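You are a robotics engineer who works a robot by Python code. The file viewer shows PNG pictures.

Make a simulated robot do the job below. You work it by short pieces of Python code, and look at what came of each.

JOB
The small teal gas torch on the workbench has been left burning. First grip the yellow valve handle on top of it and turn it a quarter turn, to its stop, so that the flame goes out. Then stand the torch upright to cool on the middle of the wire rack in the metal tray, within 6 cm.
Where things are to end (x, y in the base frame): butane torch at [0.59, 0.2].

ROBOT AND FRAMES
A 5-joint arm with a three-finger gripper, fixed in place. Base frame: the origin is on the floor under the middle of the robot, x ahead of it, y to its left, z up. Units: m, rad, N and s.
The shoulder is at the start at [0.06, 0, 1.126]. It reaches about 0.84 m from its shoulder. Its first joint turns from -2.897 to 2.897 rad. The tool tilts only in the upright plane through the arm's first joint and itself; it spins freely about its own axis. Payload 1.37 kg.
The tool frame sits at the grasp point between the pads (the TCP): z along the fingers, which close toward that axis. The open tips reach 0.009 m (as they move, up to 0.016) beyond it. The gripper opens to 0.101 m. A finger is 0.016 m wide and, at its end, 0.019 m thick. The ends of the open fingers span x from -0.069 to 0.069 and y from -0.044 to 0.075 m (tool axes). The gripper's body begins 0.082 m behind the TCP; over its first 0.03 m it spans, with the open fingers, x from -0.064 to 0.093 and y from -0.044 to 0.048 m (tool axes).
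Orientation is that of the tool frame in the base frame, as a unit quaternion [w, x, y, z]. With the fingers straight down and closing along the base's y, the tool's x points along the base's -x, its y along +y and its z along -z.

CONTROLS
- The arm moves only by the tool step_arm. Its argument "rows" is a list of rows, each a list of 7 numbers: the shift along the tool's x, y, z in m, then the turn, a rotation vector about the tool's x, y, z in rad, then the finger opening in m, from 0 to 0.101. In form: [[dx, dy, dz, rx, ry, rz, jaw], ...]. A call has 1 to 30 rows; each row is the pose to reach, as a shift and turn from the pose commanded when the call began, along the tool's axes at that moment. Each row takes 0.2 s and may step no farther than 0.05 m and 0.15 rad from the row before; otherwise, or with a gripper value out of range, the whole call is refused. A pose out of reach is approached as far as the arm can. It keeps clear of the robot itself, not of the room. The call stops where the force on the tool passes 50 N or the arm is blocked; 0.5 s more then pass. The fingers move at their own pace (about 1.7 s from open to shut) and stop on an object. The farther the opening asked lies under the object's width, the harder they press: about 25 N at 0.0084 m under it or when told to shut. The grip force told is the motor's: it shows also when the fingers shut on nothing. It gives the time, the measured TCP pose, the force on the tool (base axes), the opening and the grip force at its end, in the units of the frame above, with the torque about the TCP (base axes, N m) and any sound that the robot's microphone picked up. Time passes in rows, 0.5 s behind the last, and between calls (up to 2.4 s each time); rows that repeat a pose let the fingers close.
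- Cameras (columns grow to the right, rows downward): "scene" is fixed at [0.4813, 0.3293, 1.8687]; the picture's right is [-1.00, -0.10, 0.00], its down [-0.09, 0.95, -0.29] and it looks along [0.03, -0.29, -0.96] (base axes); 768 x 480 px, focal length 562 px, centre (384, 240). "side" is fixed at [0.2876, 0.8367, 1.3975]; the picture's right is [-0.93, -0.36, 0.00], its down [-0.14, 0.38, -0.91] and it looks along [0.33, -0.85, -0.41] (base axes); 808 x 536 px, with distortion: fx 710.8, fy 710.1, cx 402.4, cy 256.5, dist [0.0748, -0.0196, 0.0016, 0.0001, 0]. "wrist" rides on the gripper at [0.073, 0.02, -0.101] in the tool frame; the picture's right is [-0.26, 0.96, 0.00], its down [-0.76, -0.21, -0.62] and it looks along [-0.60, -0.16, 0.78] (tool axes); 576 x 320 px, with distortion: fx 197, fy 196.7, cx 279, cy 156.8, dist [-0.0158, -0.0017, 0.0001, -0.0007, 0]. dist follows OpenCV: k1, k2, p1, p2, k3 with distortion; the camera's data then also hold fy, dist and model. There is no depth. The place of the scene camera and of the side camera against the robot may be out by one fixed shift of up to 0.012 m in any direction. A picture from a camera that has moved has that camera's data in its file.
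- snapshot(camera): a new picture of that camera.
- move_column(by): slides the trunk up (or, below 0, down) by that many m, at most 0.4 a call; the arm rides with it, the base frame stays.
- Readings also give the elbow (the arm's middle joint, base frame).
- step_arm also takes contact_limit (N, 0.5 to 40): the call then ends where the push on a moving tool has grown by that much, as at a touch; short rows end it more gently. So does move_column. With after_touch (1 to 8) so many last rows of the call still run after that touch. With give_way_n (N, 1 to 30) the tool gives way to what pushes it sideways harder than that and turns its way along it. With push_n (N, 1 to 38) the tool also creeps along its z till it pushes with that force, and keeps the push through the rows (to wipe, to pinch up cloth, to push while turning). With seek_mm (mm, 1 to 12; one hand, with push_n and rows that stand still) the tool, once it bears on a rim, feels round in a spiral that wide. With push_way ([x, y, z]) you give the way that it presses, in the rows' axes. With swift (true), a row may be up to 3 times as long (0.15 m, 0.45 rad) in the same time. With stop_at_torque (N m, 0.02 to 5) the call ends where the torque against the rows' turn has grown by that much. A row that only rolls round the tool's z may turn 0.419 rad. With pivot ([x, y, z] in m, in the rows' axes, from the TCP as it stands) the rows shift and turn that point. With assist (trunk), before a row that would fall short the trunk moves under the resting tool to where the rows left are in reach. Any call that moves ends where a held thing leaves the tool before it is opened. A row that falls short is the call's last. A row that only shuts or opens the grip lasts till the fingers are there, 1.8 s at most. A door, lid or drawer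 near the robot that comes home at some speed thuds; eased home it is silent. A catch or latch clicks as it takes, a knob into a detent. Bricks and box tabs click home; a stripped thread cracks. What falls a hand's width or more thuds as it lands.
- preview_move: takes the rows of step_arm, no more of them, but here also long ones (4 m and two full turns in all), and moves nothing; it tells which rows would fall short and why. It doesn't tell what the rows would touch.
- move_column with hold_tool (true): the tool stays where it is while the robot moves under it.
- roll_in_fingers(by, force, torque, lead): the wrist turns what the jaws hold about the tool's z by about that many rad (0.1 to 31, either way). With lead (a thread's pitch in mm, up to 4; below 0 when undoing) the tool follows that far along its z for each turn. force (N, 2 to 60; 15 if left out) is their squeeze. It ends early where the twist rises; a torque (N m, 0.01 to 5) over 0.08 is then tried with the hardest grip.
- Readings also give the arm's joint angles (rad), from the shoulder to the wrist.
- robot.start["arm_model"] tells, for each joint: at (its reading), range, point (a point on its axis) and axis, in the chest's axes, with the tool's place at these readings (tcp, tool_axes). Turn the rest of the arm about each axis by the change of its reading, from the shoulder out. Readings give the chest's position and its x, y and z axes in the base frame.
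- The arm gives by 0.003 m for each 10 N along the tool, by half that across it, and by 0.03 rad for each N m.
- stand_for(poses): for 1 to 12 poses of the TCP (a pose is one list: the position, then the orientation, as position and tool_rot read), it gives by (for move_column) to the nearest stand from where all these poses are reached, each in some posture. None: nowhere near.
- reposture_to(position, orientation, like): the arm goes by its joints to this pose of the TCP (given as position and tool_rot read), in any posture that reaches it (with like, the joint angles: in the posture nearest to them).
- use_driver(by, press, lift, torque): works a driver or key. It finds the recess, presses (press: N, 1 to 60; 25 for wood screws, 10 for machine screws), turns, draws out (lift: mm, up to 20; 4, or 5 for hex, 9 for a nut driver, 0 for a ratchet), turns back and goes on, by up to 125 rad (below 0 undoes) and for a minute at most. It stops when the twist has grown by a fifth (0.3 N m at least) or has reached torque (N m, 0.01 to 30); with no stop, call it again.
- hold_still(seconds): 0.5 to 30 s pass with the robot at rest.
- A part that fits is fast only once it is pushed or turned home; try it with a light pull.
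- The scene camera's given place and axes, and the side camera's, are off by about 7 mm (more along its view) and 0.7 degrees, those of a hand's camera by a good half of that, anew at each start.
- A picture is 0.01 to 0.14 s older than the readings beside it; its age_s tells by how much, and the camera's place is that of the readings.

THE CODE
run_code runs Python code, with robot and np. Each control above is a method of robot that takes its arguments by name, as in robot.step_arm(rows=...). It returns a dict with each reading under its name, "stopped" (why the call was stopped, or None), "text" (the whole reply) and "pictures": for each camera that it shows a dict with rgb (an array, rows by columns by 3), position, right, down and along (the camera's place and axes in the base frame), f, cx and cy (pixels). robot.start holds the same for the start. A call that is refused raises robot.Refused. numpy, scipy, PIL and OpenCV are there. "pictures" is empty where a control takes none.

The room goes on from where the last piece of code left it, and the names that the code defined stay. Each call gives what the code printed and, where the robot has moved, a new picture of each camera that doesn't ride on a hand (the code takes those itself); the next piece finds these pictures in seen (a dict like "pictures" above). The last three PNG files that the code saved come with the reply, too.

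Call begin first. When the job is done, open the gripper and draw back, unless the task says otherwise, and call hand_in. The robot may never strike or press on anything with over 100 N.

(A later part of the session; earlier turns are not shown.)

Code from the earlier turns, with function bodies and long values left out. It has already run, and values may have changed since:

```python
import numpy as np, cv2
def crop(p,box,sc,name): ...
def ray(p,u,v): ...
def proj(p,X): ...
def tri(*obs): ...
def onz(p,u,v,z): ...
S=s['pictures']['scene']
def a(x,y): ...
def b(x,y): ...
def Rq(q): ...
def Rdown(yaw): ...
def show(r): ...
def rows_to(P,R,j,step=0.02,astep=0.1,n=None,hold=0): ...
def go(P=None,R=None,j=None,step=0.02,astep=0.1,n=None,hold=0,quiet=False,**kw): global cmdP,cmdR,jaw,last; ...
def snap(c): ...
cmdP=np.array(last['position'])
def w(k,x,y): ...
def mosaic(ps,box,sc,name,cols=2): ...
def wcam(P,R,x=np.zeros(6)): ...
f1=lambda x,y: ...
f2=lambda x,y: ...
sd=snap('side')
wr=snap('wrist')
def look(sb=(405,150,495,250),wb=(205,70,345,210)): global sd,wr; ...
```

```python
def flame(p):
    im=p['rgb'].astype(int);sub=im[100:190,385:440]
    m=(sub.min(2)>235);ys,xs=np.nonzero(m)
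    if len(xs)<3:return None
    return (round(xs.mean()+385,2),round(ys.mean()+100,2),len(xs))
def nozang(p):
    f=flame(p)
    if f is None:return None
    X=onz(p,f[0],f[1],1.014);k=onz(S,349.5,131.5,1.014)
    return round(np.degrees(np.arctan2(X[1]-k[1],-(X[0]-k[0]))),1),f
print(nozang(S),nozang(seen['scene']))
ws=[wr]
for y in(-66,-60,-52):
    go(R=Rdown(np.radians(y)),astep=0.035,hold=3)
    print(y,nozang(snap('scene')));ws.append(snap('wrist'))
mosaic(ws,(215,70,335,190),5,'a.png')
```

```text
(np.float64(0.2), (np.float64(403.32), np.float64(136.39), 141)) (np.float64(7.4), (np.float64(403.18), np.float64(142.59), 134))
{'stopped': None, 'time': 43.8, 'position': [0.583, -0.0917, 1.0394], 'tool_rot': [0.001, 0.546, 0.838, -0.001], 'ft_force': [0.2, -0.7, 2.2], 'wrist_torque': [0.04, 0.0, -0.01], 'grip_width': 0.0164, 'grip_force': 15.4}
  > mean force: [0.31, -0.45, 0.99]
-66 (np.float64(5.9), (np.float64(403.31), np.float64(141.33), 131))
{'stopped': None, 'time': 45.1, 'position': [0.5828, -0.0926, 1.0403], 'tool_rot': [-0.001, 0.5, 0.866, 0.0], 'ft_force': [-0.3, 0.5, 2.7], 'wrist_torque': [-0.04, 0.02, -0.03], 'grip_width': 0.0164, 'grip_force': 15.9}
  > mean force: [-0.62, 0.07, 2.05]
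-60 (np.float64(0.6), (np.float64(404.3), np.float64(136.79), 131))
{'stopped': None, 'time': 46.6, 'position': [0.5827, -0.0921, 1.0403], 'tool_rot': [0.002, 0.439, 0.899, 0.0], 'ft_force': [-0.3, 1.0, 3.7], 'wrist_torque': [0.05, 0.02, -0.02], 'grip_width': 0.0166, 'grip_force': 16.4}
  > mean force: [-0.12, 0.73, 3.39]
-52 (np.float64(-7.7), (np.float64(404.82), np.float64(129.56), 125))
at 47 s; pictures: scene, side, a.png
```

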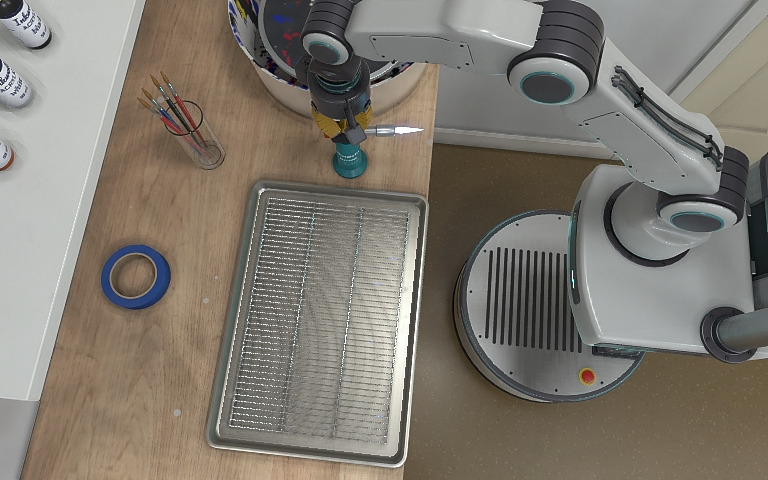

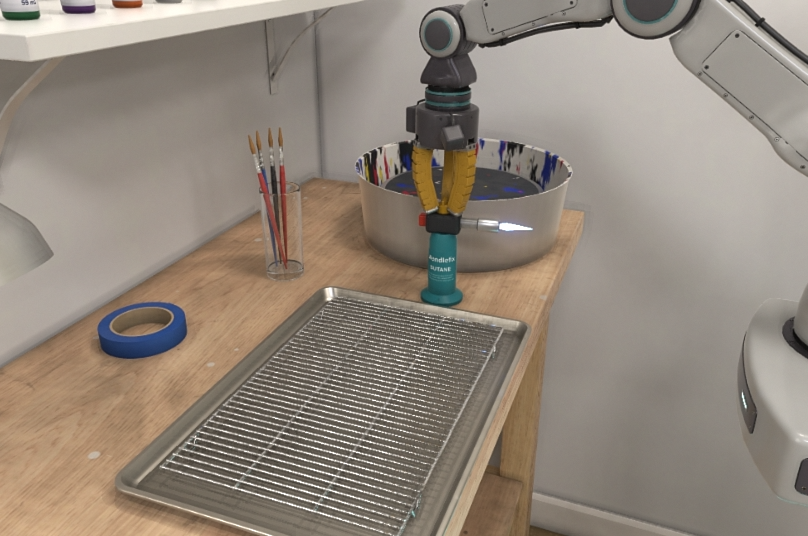

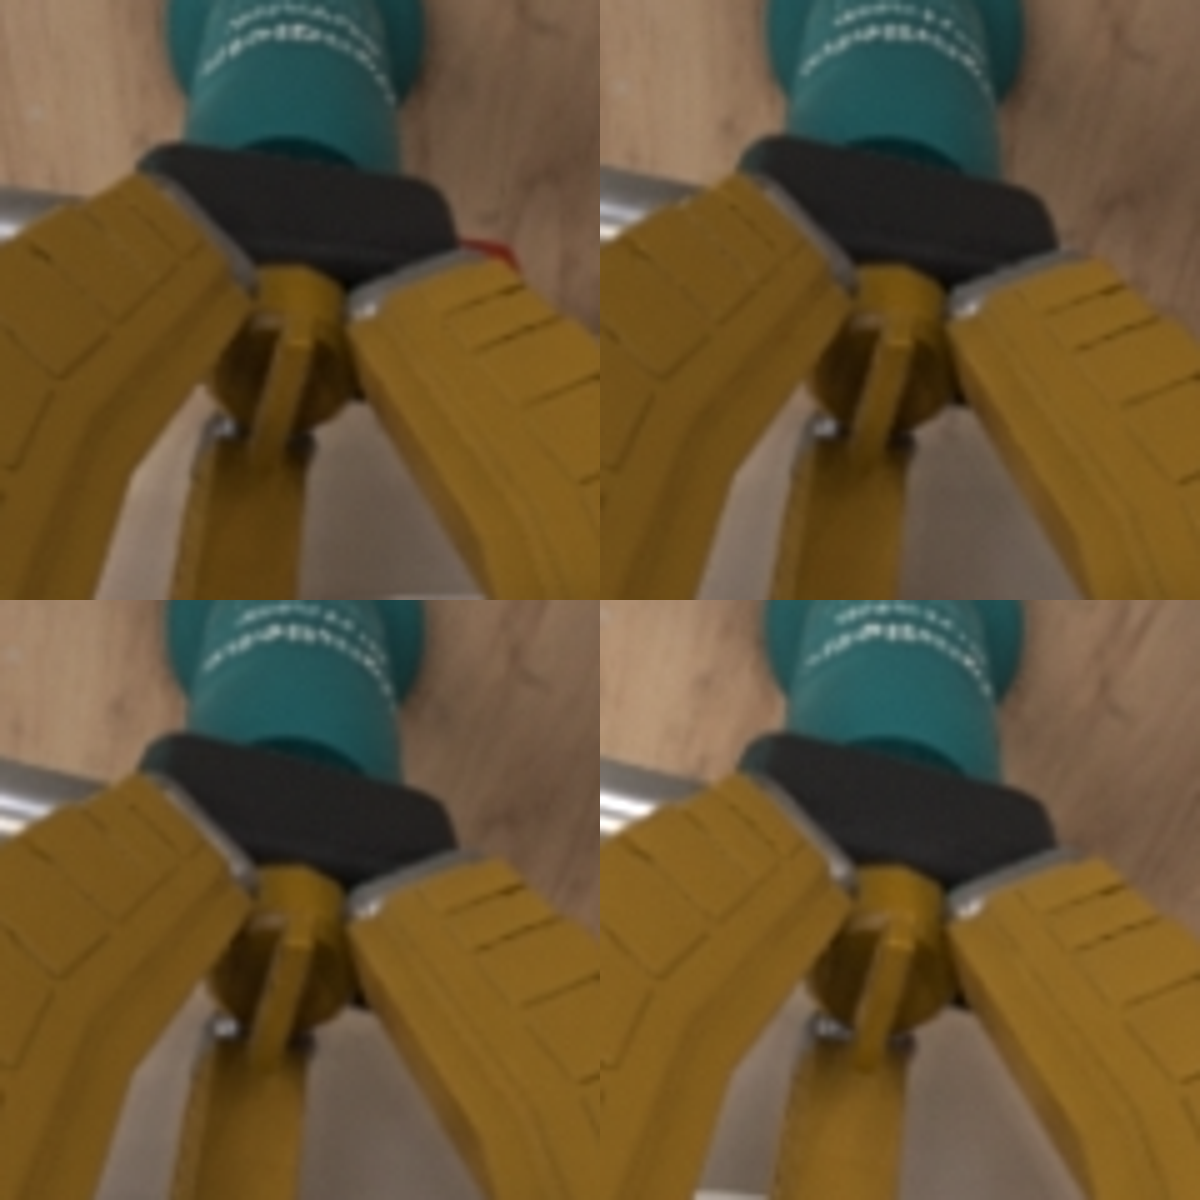

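```python
go(R=Rdown(np.radians(-62)),astep=0.035,hold=3)
print(nozang(snap('scene')))
go(j=0.0235,n=1,hold=3)
Z0=cmdP[2]
go(cmdP+[0,0,0.005],step=0.002,hold=1)
go(R=Rdown(np.radians(-85)),astep=0.07,hold=1)
print(nozang(snap('scene')))
Pk=cmdP.copy()
for i in range(8):
    r=go(cmdP-[0,0,0.001],n=1,hold=4,quiet=True)
    f=r.get('mean force');print(cmdP[2].round(4),r['position'],f)
    if f[2]>1.2:break
print(nozang(snap('scene')))
look()
```

```text
{'stopped': None, 'time': 48.3, 'position': [0.5823, -0.0927, 1.0402], 'tool_rot': [-0.002, 0.514, 0.858, -0.001], 'ft_force': [-0.7, 1.1, 2.6], 'wrist_torque': [0.06, -0.03, -0.03], 'grip_width': 0.0166, 'grip_force': 15.6}
  > mean force: [-0.7, 0.93, 3.11]
(np.float64(-5.9), (np.float64(405.13), np.float64(131.18), 128))
{'stopped': None, 'time': 49.9, 'position': [0.5817, -0.0939, 1.0404], 'tool_rot': [-0.002, 0.514, 0.858, -0.001], 'ft_force': [-0.9, 0.2, -0.2], 'wrist_torque': [-0.01, -0.01, 0.0], 'grip_width': 0.023, 'grip_force': 4.1}
  > mean force: [-0.1, 0.09, 0.81]
{'stopped': None, 'time': 51.1, 'position': [0.5843, -0.0919, 1.0439], 'tool_rot': [-0.002, 0.514, 0.858, -0.001], 'ft_force': [0.5, -1.0, -0.1], 'wrist_torque': [0.03, -0.01, 0.02], 'grip_width': 0.023, 'grip_force': 4.3}
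{'stopped': None, 'time': 52.8, 'position': [0.5824, -0.0931, 1.044], 'tool_rot': [0.0, 0.675, 0.738, -0.001], 'ft_force': [0.3, 0.0, -0.5], 'wrist_torque': [0.0, -0.03, -0.03], 'grip_width': 0.023, 'grip_force': 4.3}
(np.float64(-5.9), (np.float64(405.18), np.float64(131.18), 131))
1.0435 [0.5832, -0.0935, 1.044] [-0.11, 0.16, 0.1]
1.0425 [0.5832, -0.0933, 1.0421] [-0.09, -0.14, -0.02]
1.0415 [0.5824, -0.0931, 1.0417] [-0.03, -0.22, -0.51]
1.0405 [0.5824, -0.0932, 1.0417] [0.06, 0.23, -0.05]
1.0395 [0.5831, -0.0929, 1.0392] [0.13, 0.02, 0.07]
1.0385 [0.5834, -0.0931, 1.0384] [0.01, -0.3, 0.21]
1.0375 [0.5826, -0.0934, 1.0371] [-0.12, 0.21, -0.07]
1.0365 [0.5828, -0.0926, 1.0375] [0.83, -0.32, 1.65]
(np.float64(-5.8), (np.float64(405.07), np.float64(131.27), 128))
at 62 s; pictures: scene, side, a.png, b.png
```

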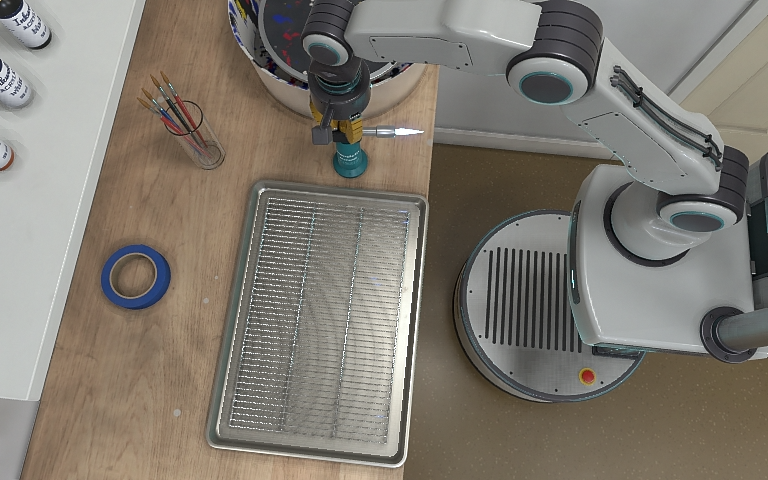

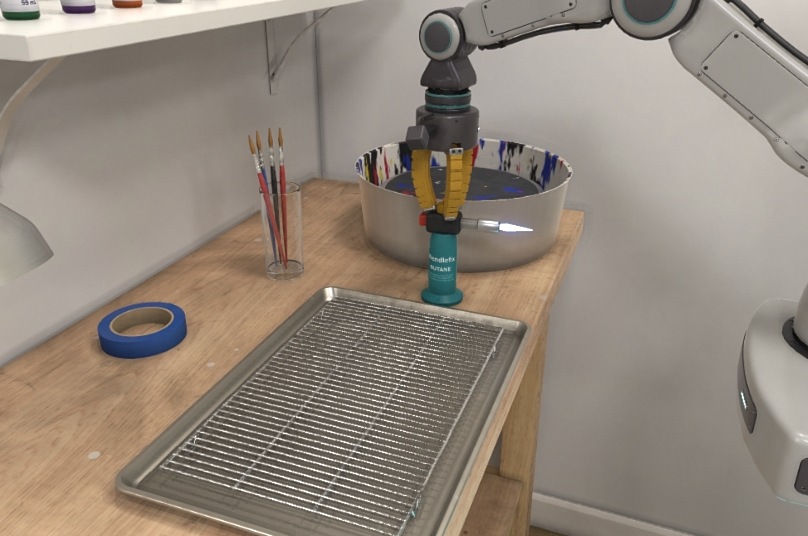

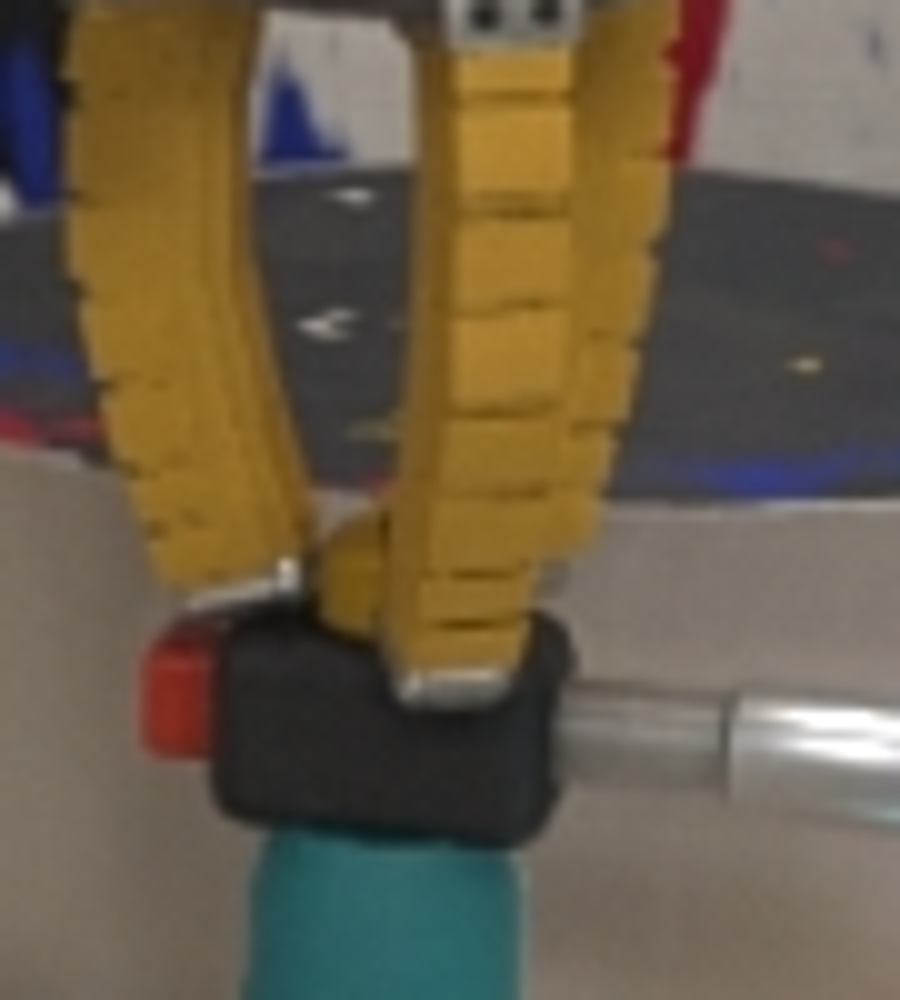

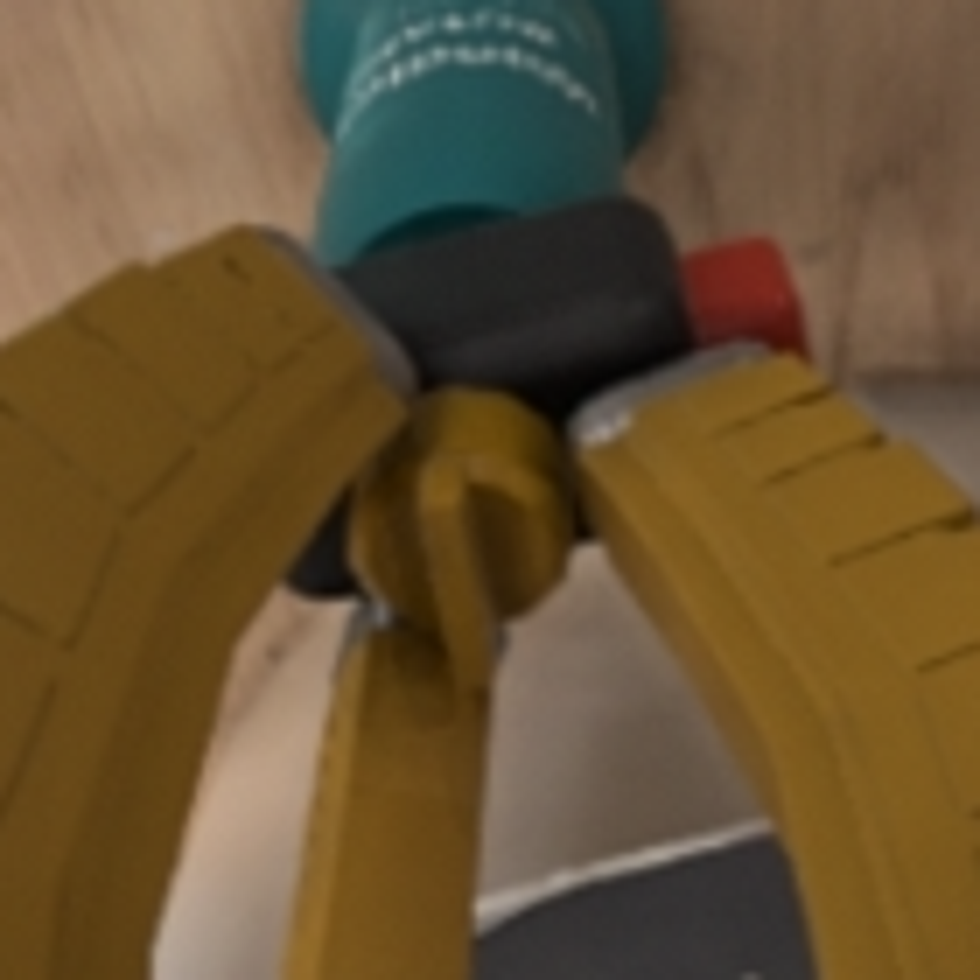

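```python
go([cmdP[0],cmdP[1],1.043],step=0.002,quiet=True)
go(R=Rdown(np.radians(-60)),astep=0.07,quiet=True)
go([cmdP[0],cmdP[1],1.0405],step=0.001,hold=2)
go(j=0.016,n=1,hold=3)
go(j=0.011,n=1,hold=3)
for i in range(4):
    r=go(cmdP-[0,0,0.0007],n=1,hold=4,quiet=True)
    f=r.get('mean force');print(cmdP[2].round(4),r['position'],f,r['grip_width'],r['grip_force'])
    if f[2]>5:break
for y in(-70,-80):
    r=go(R=Rdown(np.radians(y)),astep=0.035,hold=3,quiet=True)
    print(y,nozang(snap('scene')),r['position'],r['mean force'],r['wrist_torque'],r['grip_width'])
look()
```

```text
{'stopped': None, 'time': 65.9, 'position': [0.5818, -0.0937, 1.0403], 'tool_rot': [-0.001, 0.499, 0.867, 0.0], 'ft_force': [-0.1, 0.9, -0.6], 'wrist_torque': [0.03, 0.0, 0.0], 'grip_width': 0.0231, 'grip_force': 3.5}
  > mean force: [-0.2, 0.08, 0.25]
{'stopped': None, 'time': 67.3, 'position': [0.5827, -0.0939, 1.0405], 'tool_rot': [-0.002, 0.499, 0.867, -0.001], 'ft_force': [-0.7, 0.9, 0.8], 'wrist_torque': [0.01, 0.03, -0.02], 'grip_width': 0.0175, 'grip_force': 12.7}
  > mean force: [-0.33, 0.21, 0.72]
{'stopped': None, 'time': 68.7, 'position': [0.5824, -0.094, 1.0409], 'tool_rot': [-0.002, 0.499, 0.867, -0.001], 'ft_force': [0.4, 0.6, 2.6], 'wrist_torque': [-0.02, 0.02, -0.02], 'grip_width': 0.0156, 'grip_force': 19.0}
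  > mean force: [-0.19, 0.52, 1.92]
1.0398 [0.5823, -0.0935, 1.0408] [-0.72, 0.24, 2.73] 0.0156 18.8
1.0391 [0.5823, -0.0937, 1.0406] [-0.82, 1.21, 4.59] 0.0158 19.3
1.0384 [0.5823, -0.0937, 1.0406] [-0.58, 0.91, 4.49] 0.0158 19.2
1.0377 [0.5824, -0.0936, 1.0404] [-0.39, -0.15, 6.33] 0.0164 20.2
-70 (np.float64(-6.0), (np.float64(404.92), np.float64(131.11), 130)) [0.5824, -0.0935, 1.0405] [-0.93, -0.8, 6.92] [0.01, 0.02, 0.01] 0.0161
-80 (np.float64(-5.9), (np.float64(405.05), np.float64(131.17), 130)) [0.5824, -0.0935, 1.0406] [-0.75, -0.67, 6.37] [0.02, 0.0, -0.01] 0.0157
at 77 s; pictures: scene, side, a.png, b.png
```

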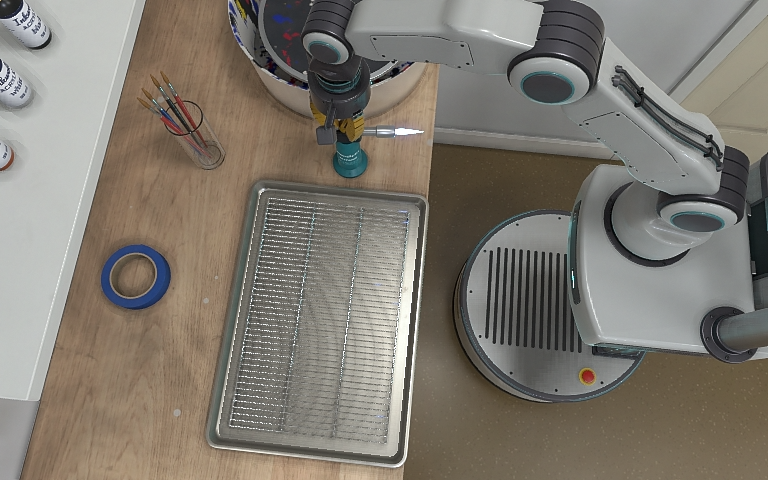

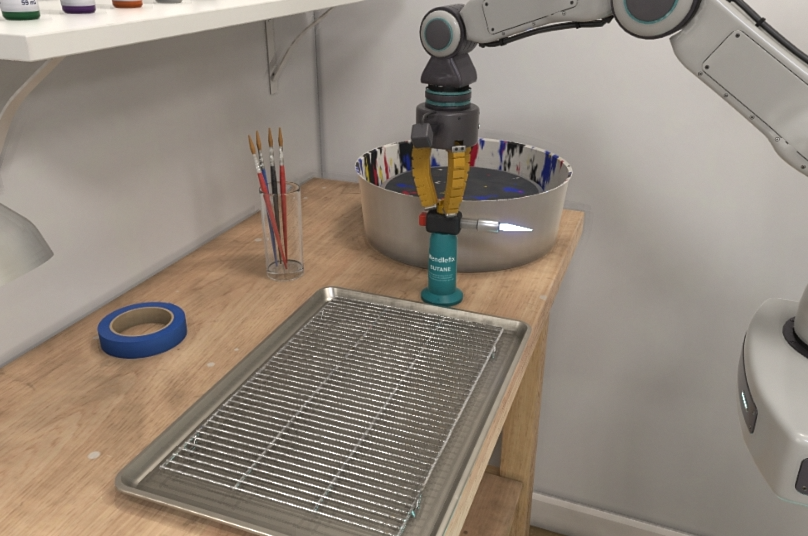

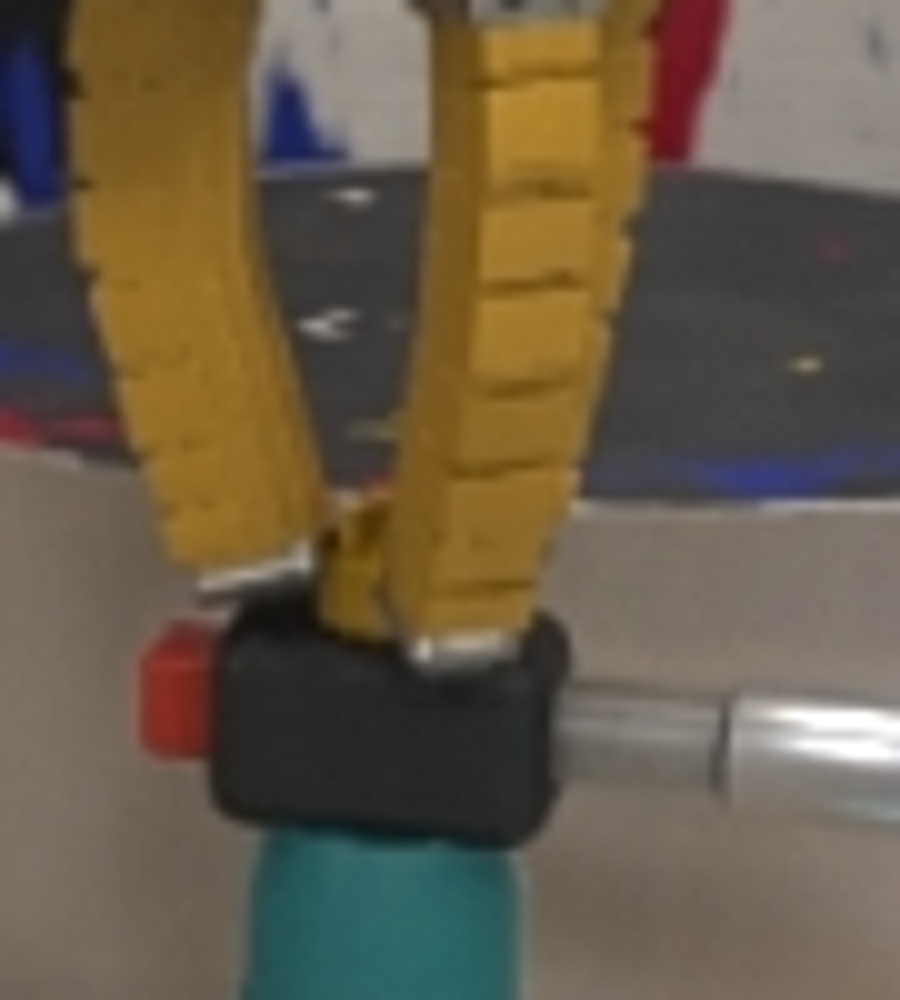

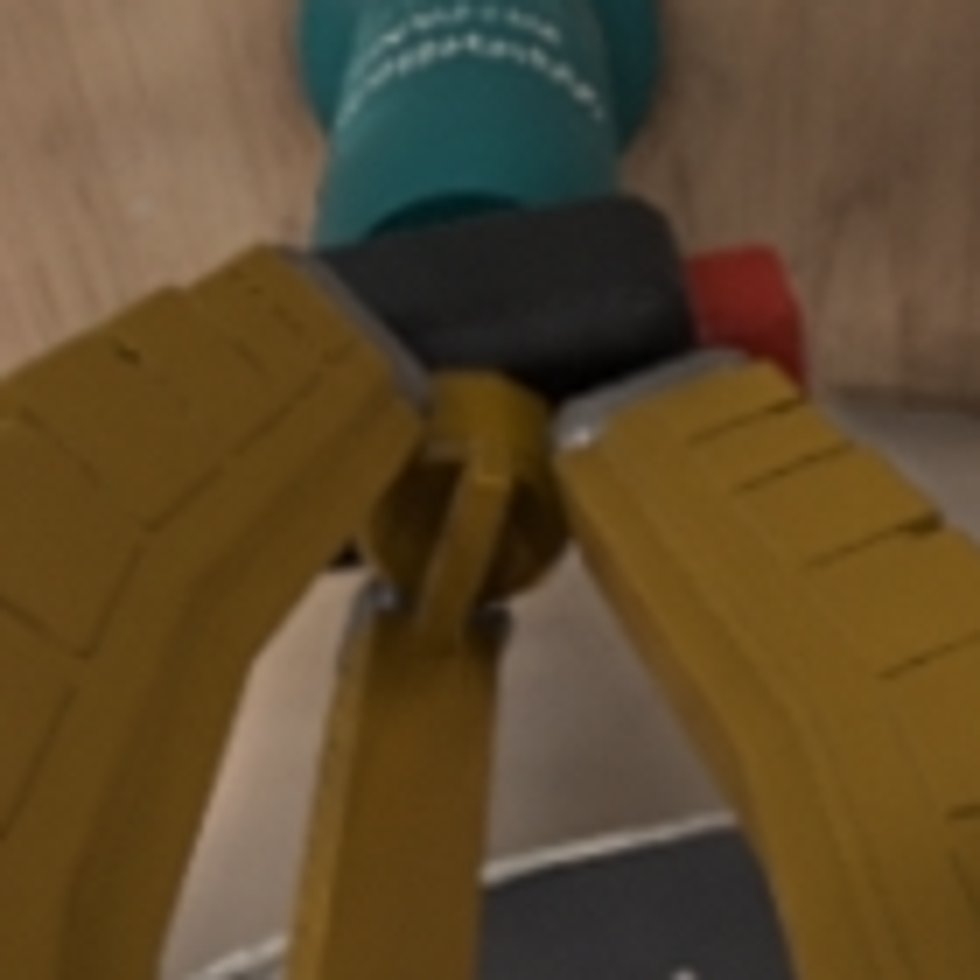

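```python
ss=[]
for y in(-100,-120,-134,-142):
    r=go(R=Rdown(np.radians(y)),astep=0.04,hold=3,quiet=True)
    sc=snap('scene');ss.append(sc)
    print(y,nozang(sc),r['stopped'],r['position'],r['mean force'],r['wrist_torque'],r['grip_width'],[l for l in r['text'].split('\n') if 'sound' in l or 'heard' in l])
look()
mosaic(ss,(310,100,440,185),4,'c.png')
```

```text
-100 (np.float64(-5.9), (np.float64(404.8), np.float64(131.19), 130)) None [0.5824, -0.0937, 1.0405] [-0.97, 1.59, 6.88] [0.03, 0.01, 0.02] 0.0157 []
-120 (np.float64(-5.7), (np.float64(404.63), np.float64(131.4), 130)) None [0.5824, -0.0935, 1.0405] [-0.96, -0.82, 6.43] [0.0, 0.03, 0.02] 0.0161 []
-134 (np.float64(-6.0), (np.float64(387.33), np.float64(131.22), 9)) None [0.5824, -0.0934, 1.0405] [-1.25, -0.36, 6.24] [0.03, 0.02, 0.0] 0.0156 []
-142 (np.float64(-6.0), (np.float64(387.33), np.float64(131.22), 9)) None [0.5824, -0.0934, 1.0405] [-1.3, -0.54, 6.31] [0.0, 0.0, -0.02] 0.0156 []
at 85 s; pictures: scene, side, a.png, b.png, c.png
```

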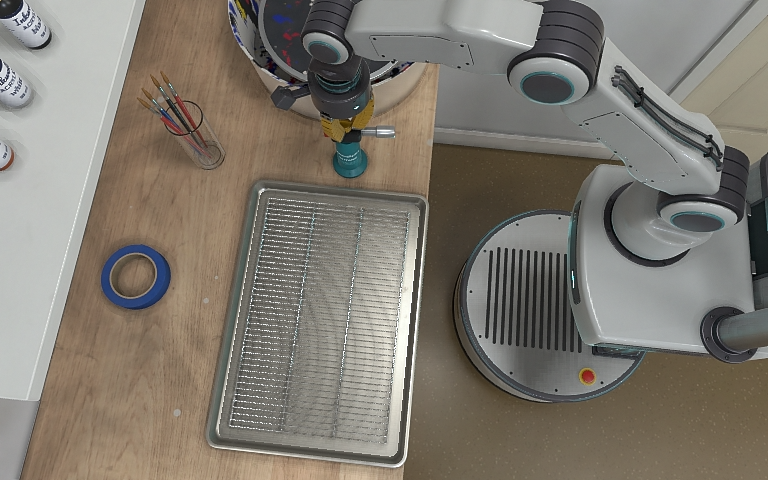

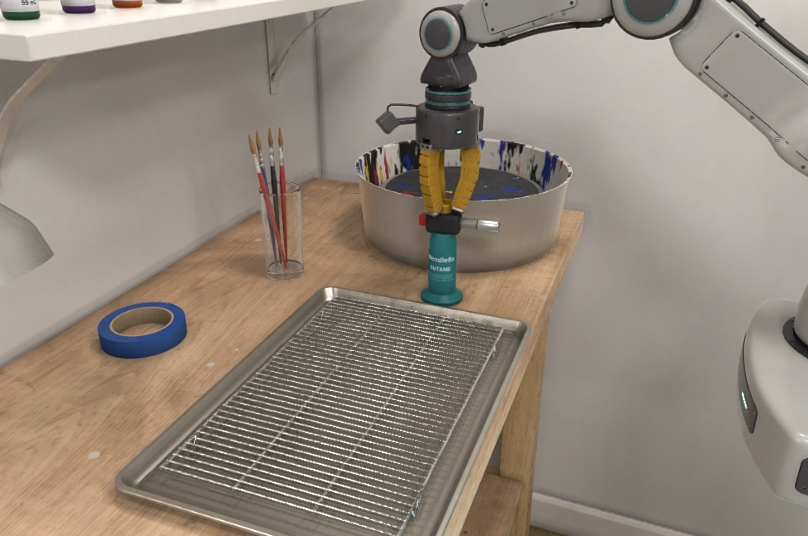

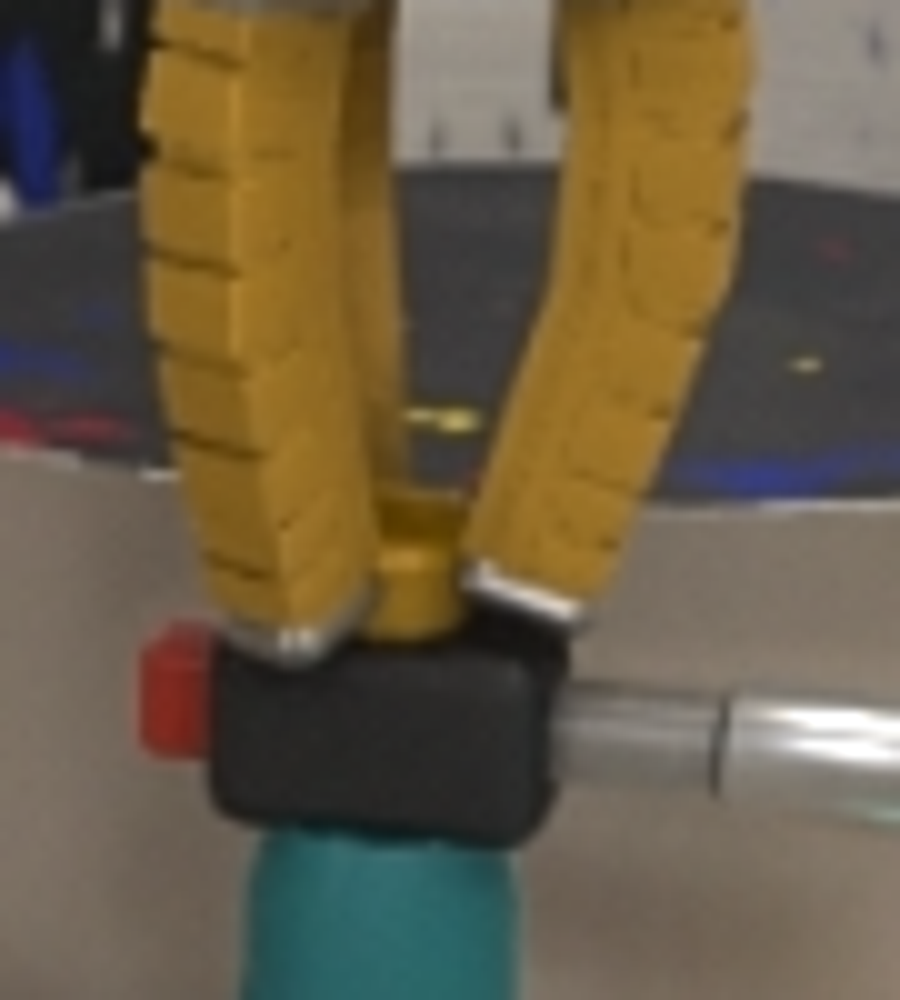

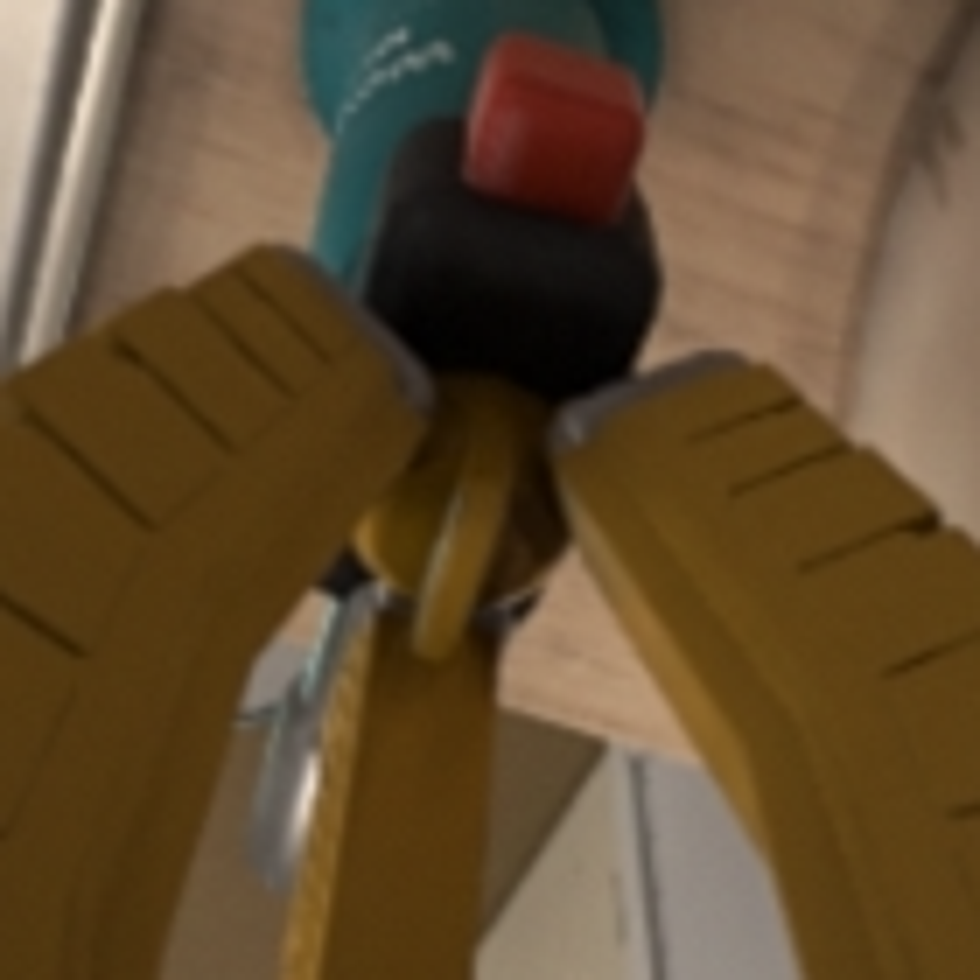

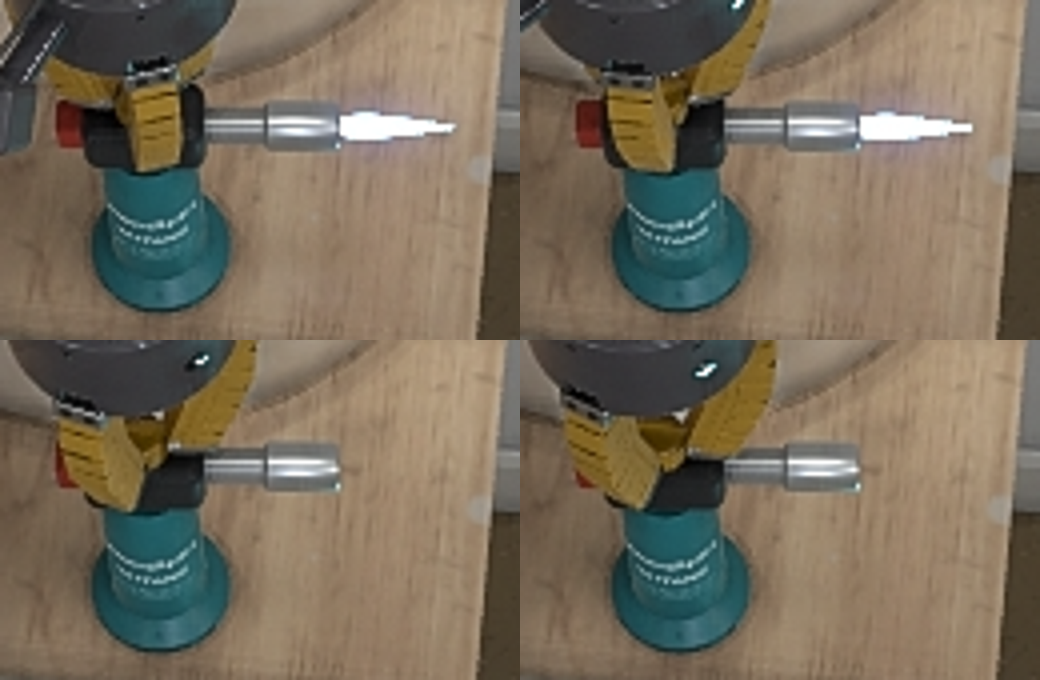

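```python
def nozy(p):
    im=p['rgb'].astype(float)[118:150,380:394]
    m=np.clip(25-(im[...,0]-im[...,2]),0,20)
    return round(float((m.sum(1)*np.arange(118,150)).sum()/m.sum()),2)
n0=nozy(ss[-1]);print(nozy(ss[-2]),n0);ss=[]
for y in(-145,-148,-151,-154,-157):
    r=go(R=Rdown(np.radians(y)),astep=0.02,hold=3,quiet=True)
    sc=snap('scene');ss.append(sc)
    print(y,nozy(sc),r['stopped'],r['mean force'],r['wrist_torque'],r['grip_width'])
    if nozy(sc)-n0>2 or abs(r['wrist_torque'][2])>0.15:break
look()
mosaic(ss,(310,100,440,185),4,'c.png')
```

```text
131.39 131.42
-145 132.8 None [-0.77, 1.25, 6.84] [0.04, 0.01, 0.07] 0.0156
-148 134.62 None [0.36, -0.08, 6.54] [0.03, -0.02, 0.07] 0.0156
at 88 s; pictures: scene, side, a.png, b.png, c.png
```

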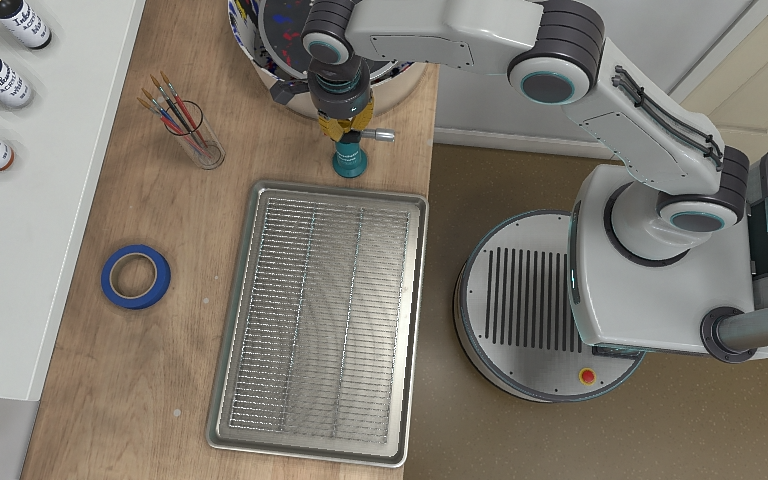

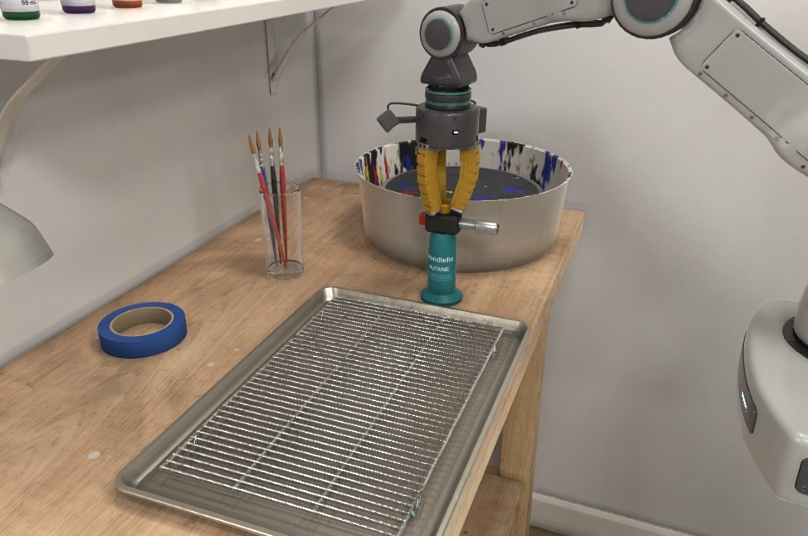

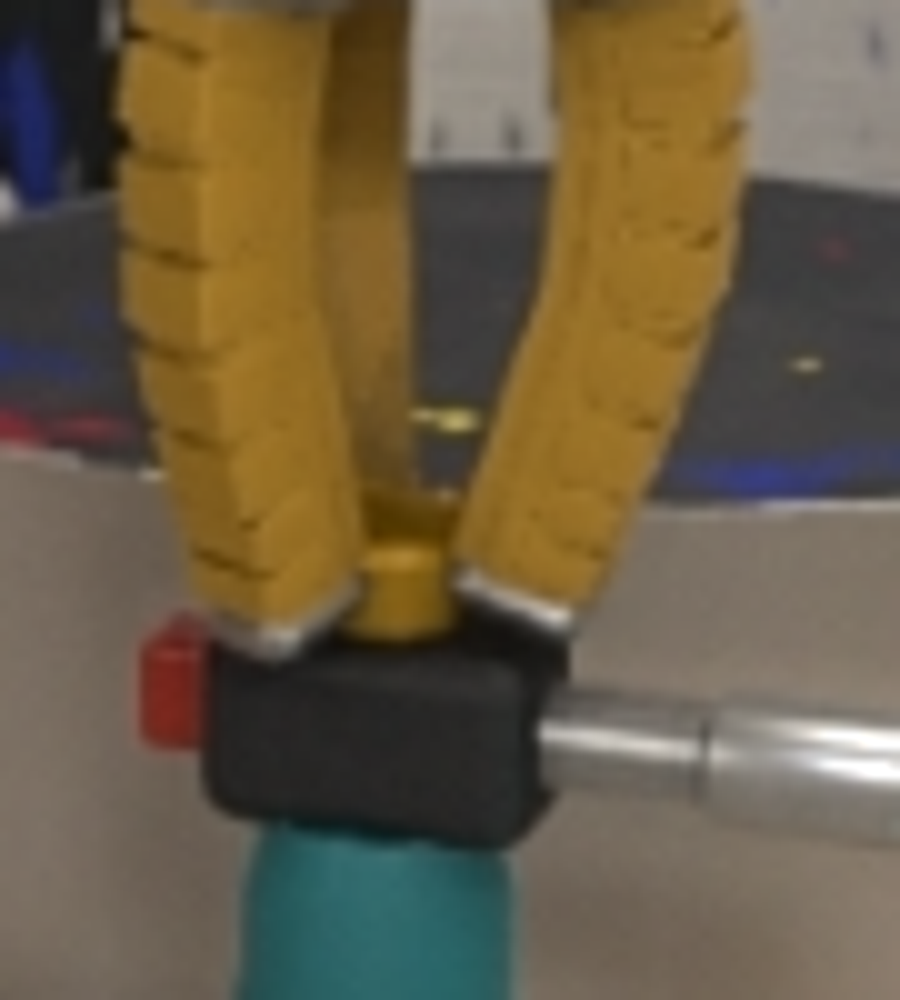

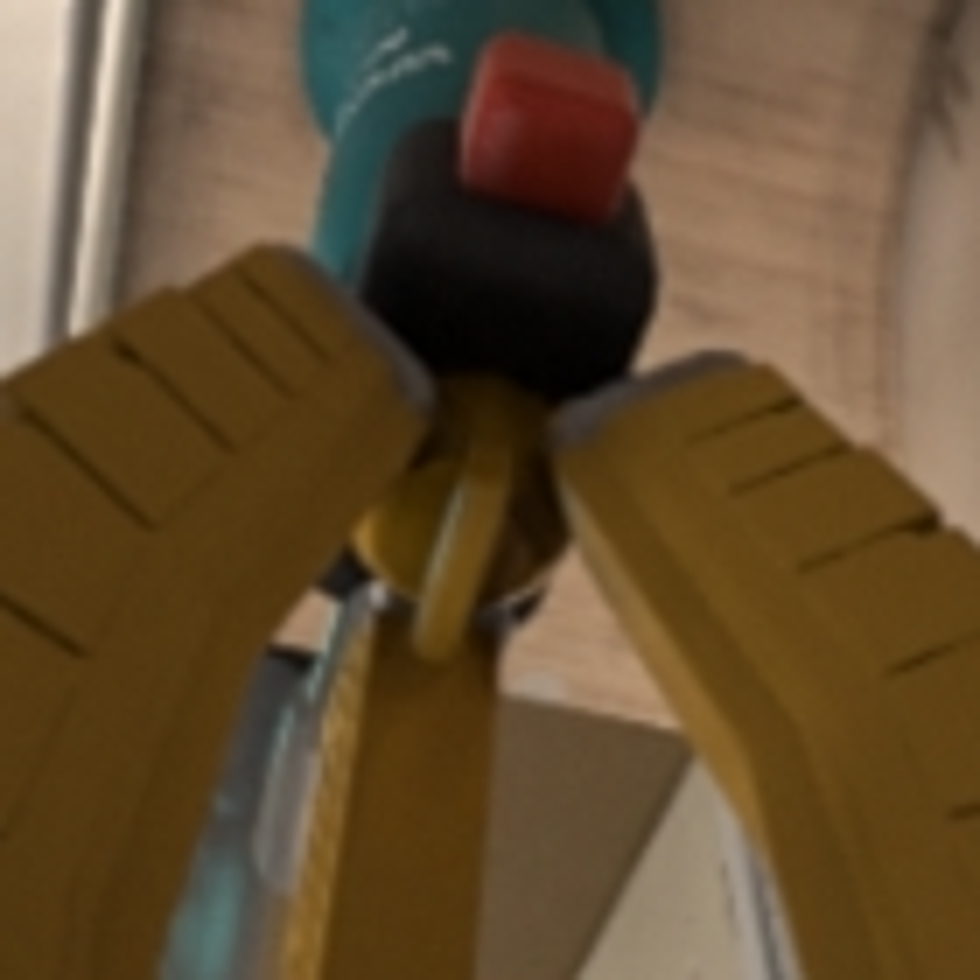

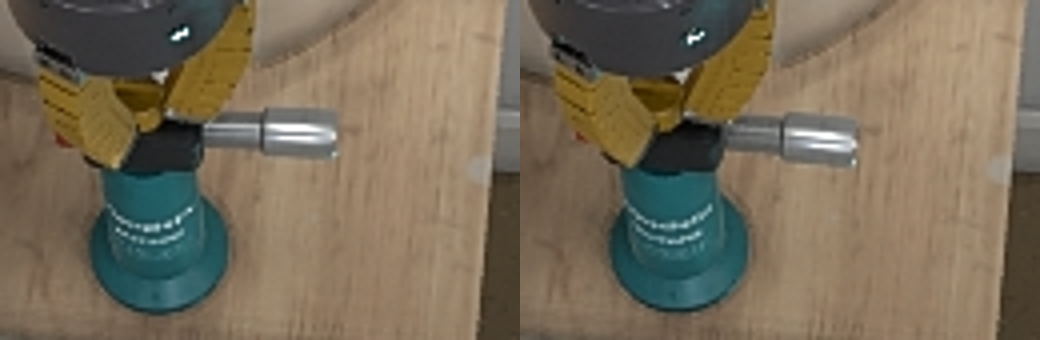

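```python
go(cmdP+[0,0,0.002],n=2,hold=2)
go(j=0.032,n=1,hold=3)
go([cmdP[0],cmdP[1],1.072],step=0.005,hold=1)
go(R=Rdown(np.radians(-60)),j=0.06,astep=0.14,hold=3)
r=robot.hold_still(seconds=2)
look(sb=(405,170,545,310),wb=(185,30,365,210))
crop(sd,(405,170,545,310),6,'a.png');crop(wr,(165,30,365,200),5,'b.png')
```

```text
{'stopped': None, 'time': 89.3, 'position': [0.5821, -0.0933, 1.0414], 'tool_rot': [0.0, 0.961, 0.276, 0.001], 'ft_force': [1.1, -1.6, 2.7], 'wrist_torque': [-0.01, -0.03, 0.0], 'grip_width': 0.0161, 'grip_force': 18.3}
  > mean force: [1.25, -0.22, 2.86]
{'stopped': None, 'time': 90.7, 'position': [0.5829, -0.0939, 1.0395], 'tool_rot': [0.0, 0.961, 0.276, 0.001], 'ft_force': [-0.2, -0.5, 0.3], 'wrist_torque': [-0.01, -0.02, -0.01], 'grip_width': 0.0313, 'grip_force': 3.8}
  > mean force: [0.13, 0.02, 0.92]
{'stopped': None, 'time': 92.4, 'position': [0.5836, -0.0937, 1.0722], 'tool_rot': [0.0, 0.961, 0.276, 0.001], 'ft_force': [-0.5, 0.9, -0.1], 'wrist_torque': [0.0, 0.01, -0.02], 'grip_width': 0.0313, 'grip_force': 4.0}
{'stopped': None, 'time': 95.3, 'position': [0.5839, -0.094, 1.072], 'tool_rot': [0.001, 0.499, 0.866, 0.0], 'ft_force': [1.0, -0.1, -0.8], 'wrist_torque': [0.0, -0.02, -0.01], 'grip_width': 0.0584, 'grip_force': 2.9}
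  > mean force: [-0.09, -0.27, 0.12]
at 97 s; pictures: scene, side, a.png, b.png
```

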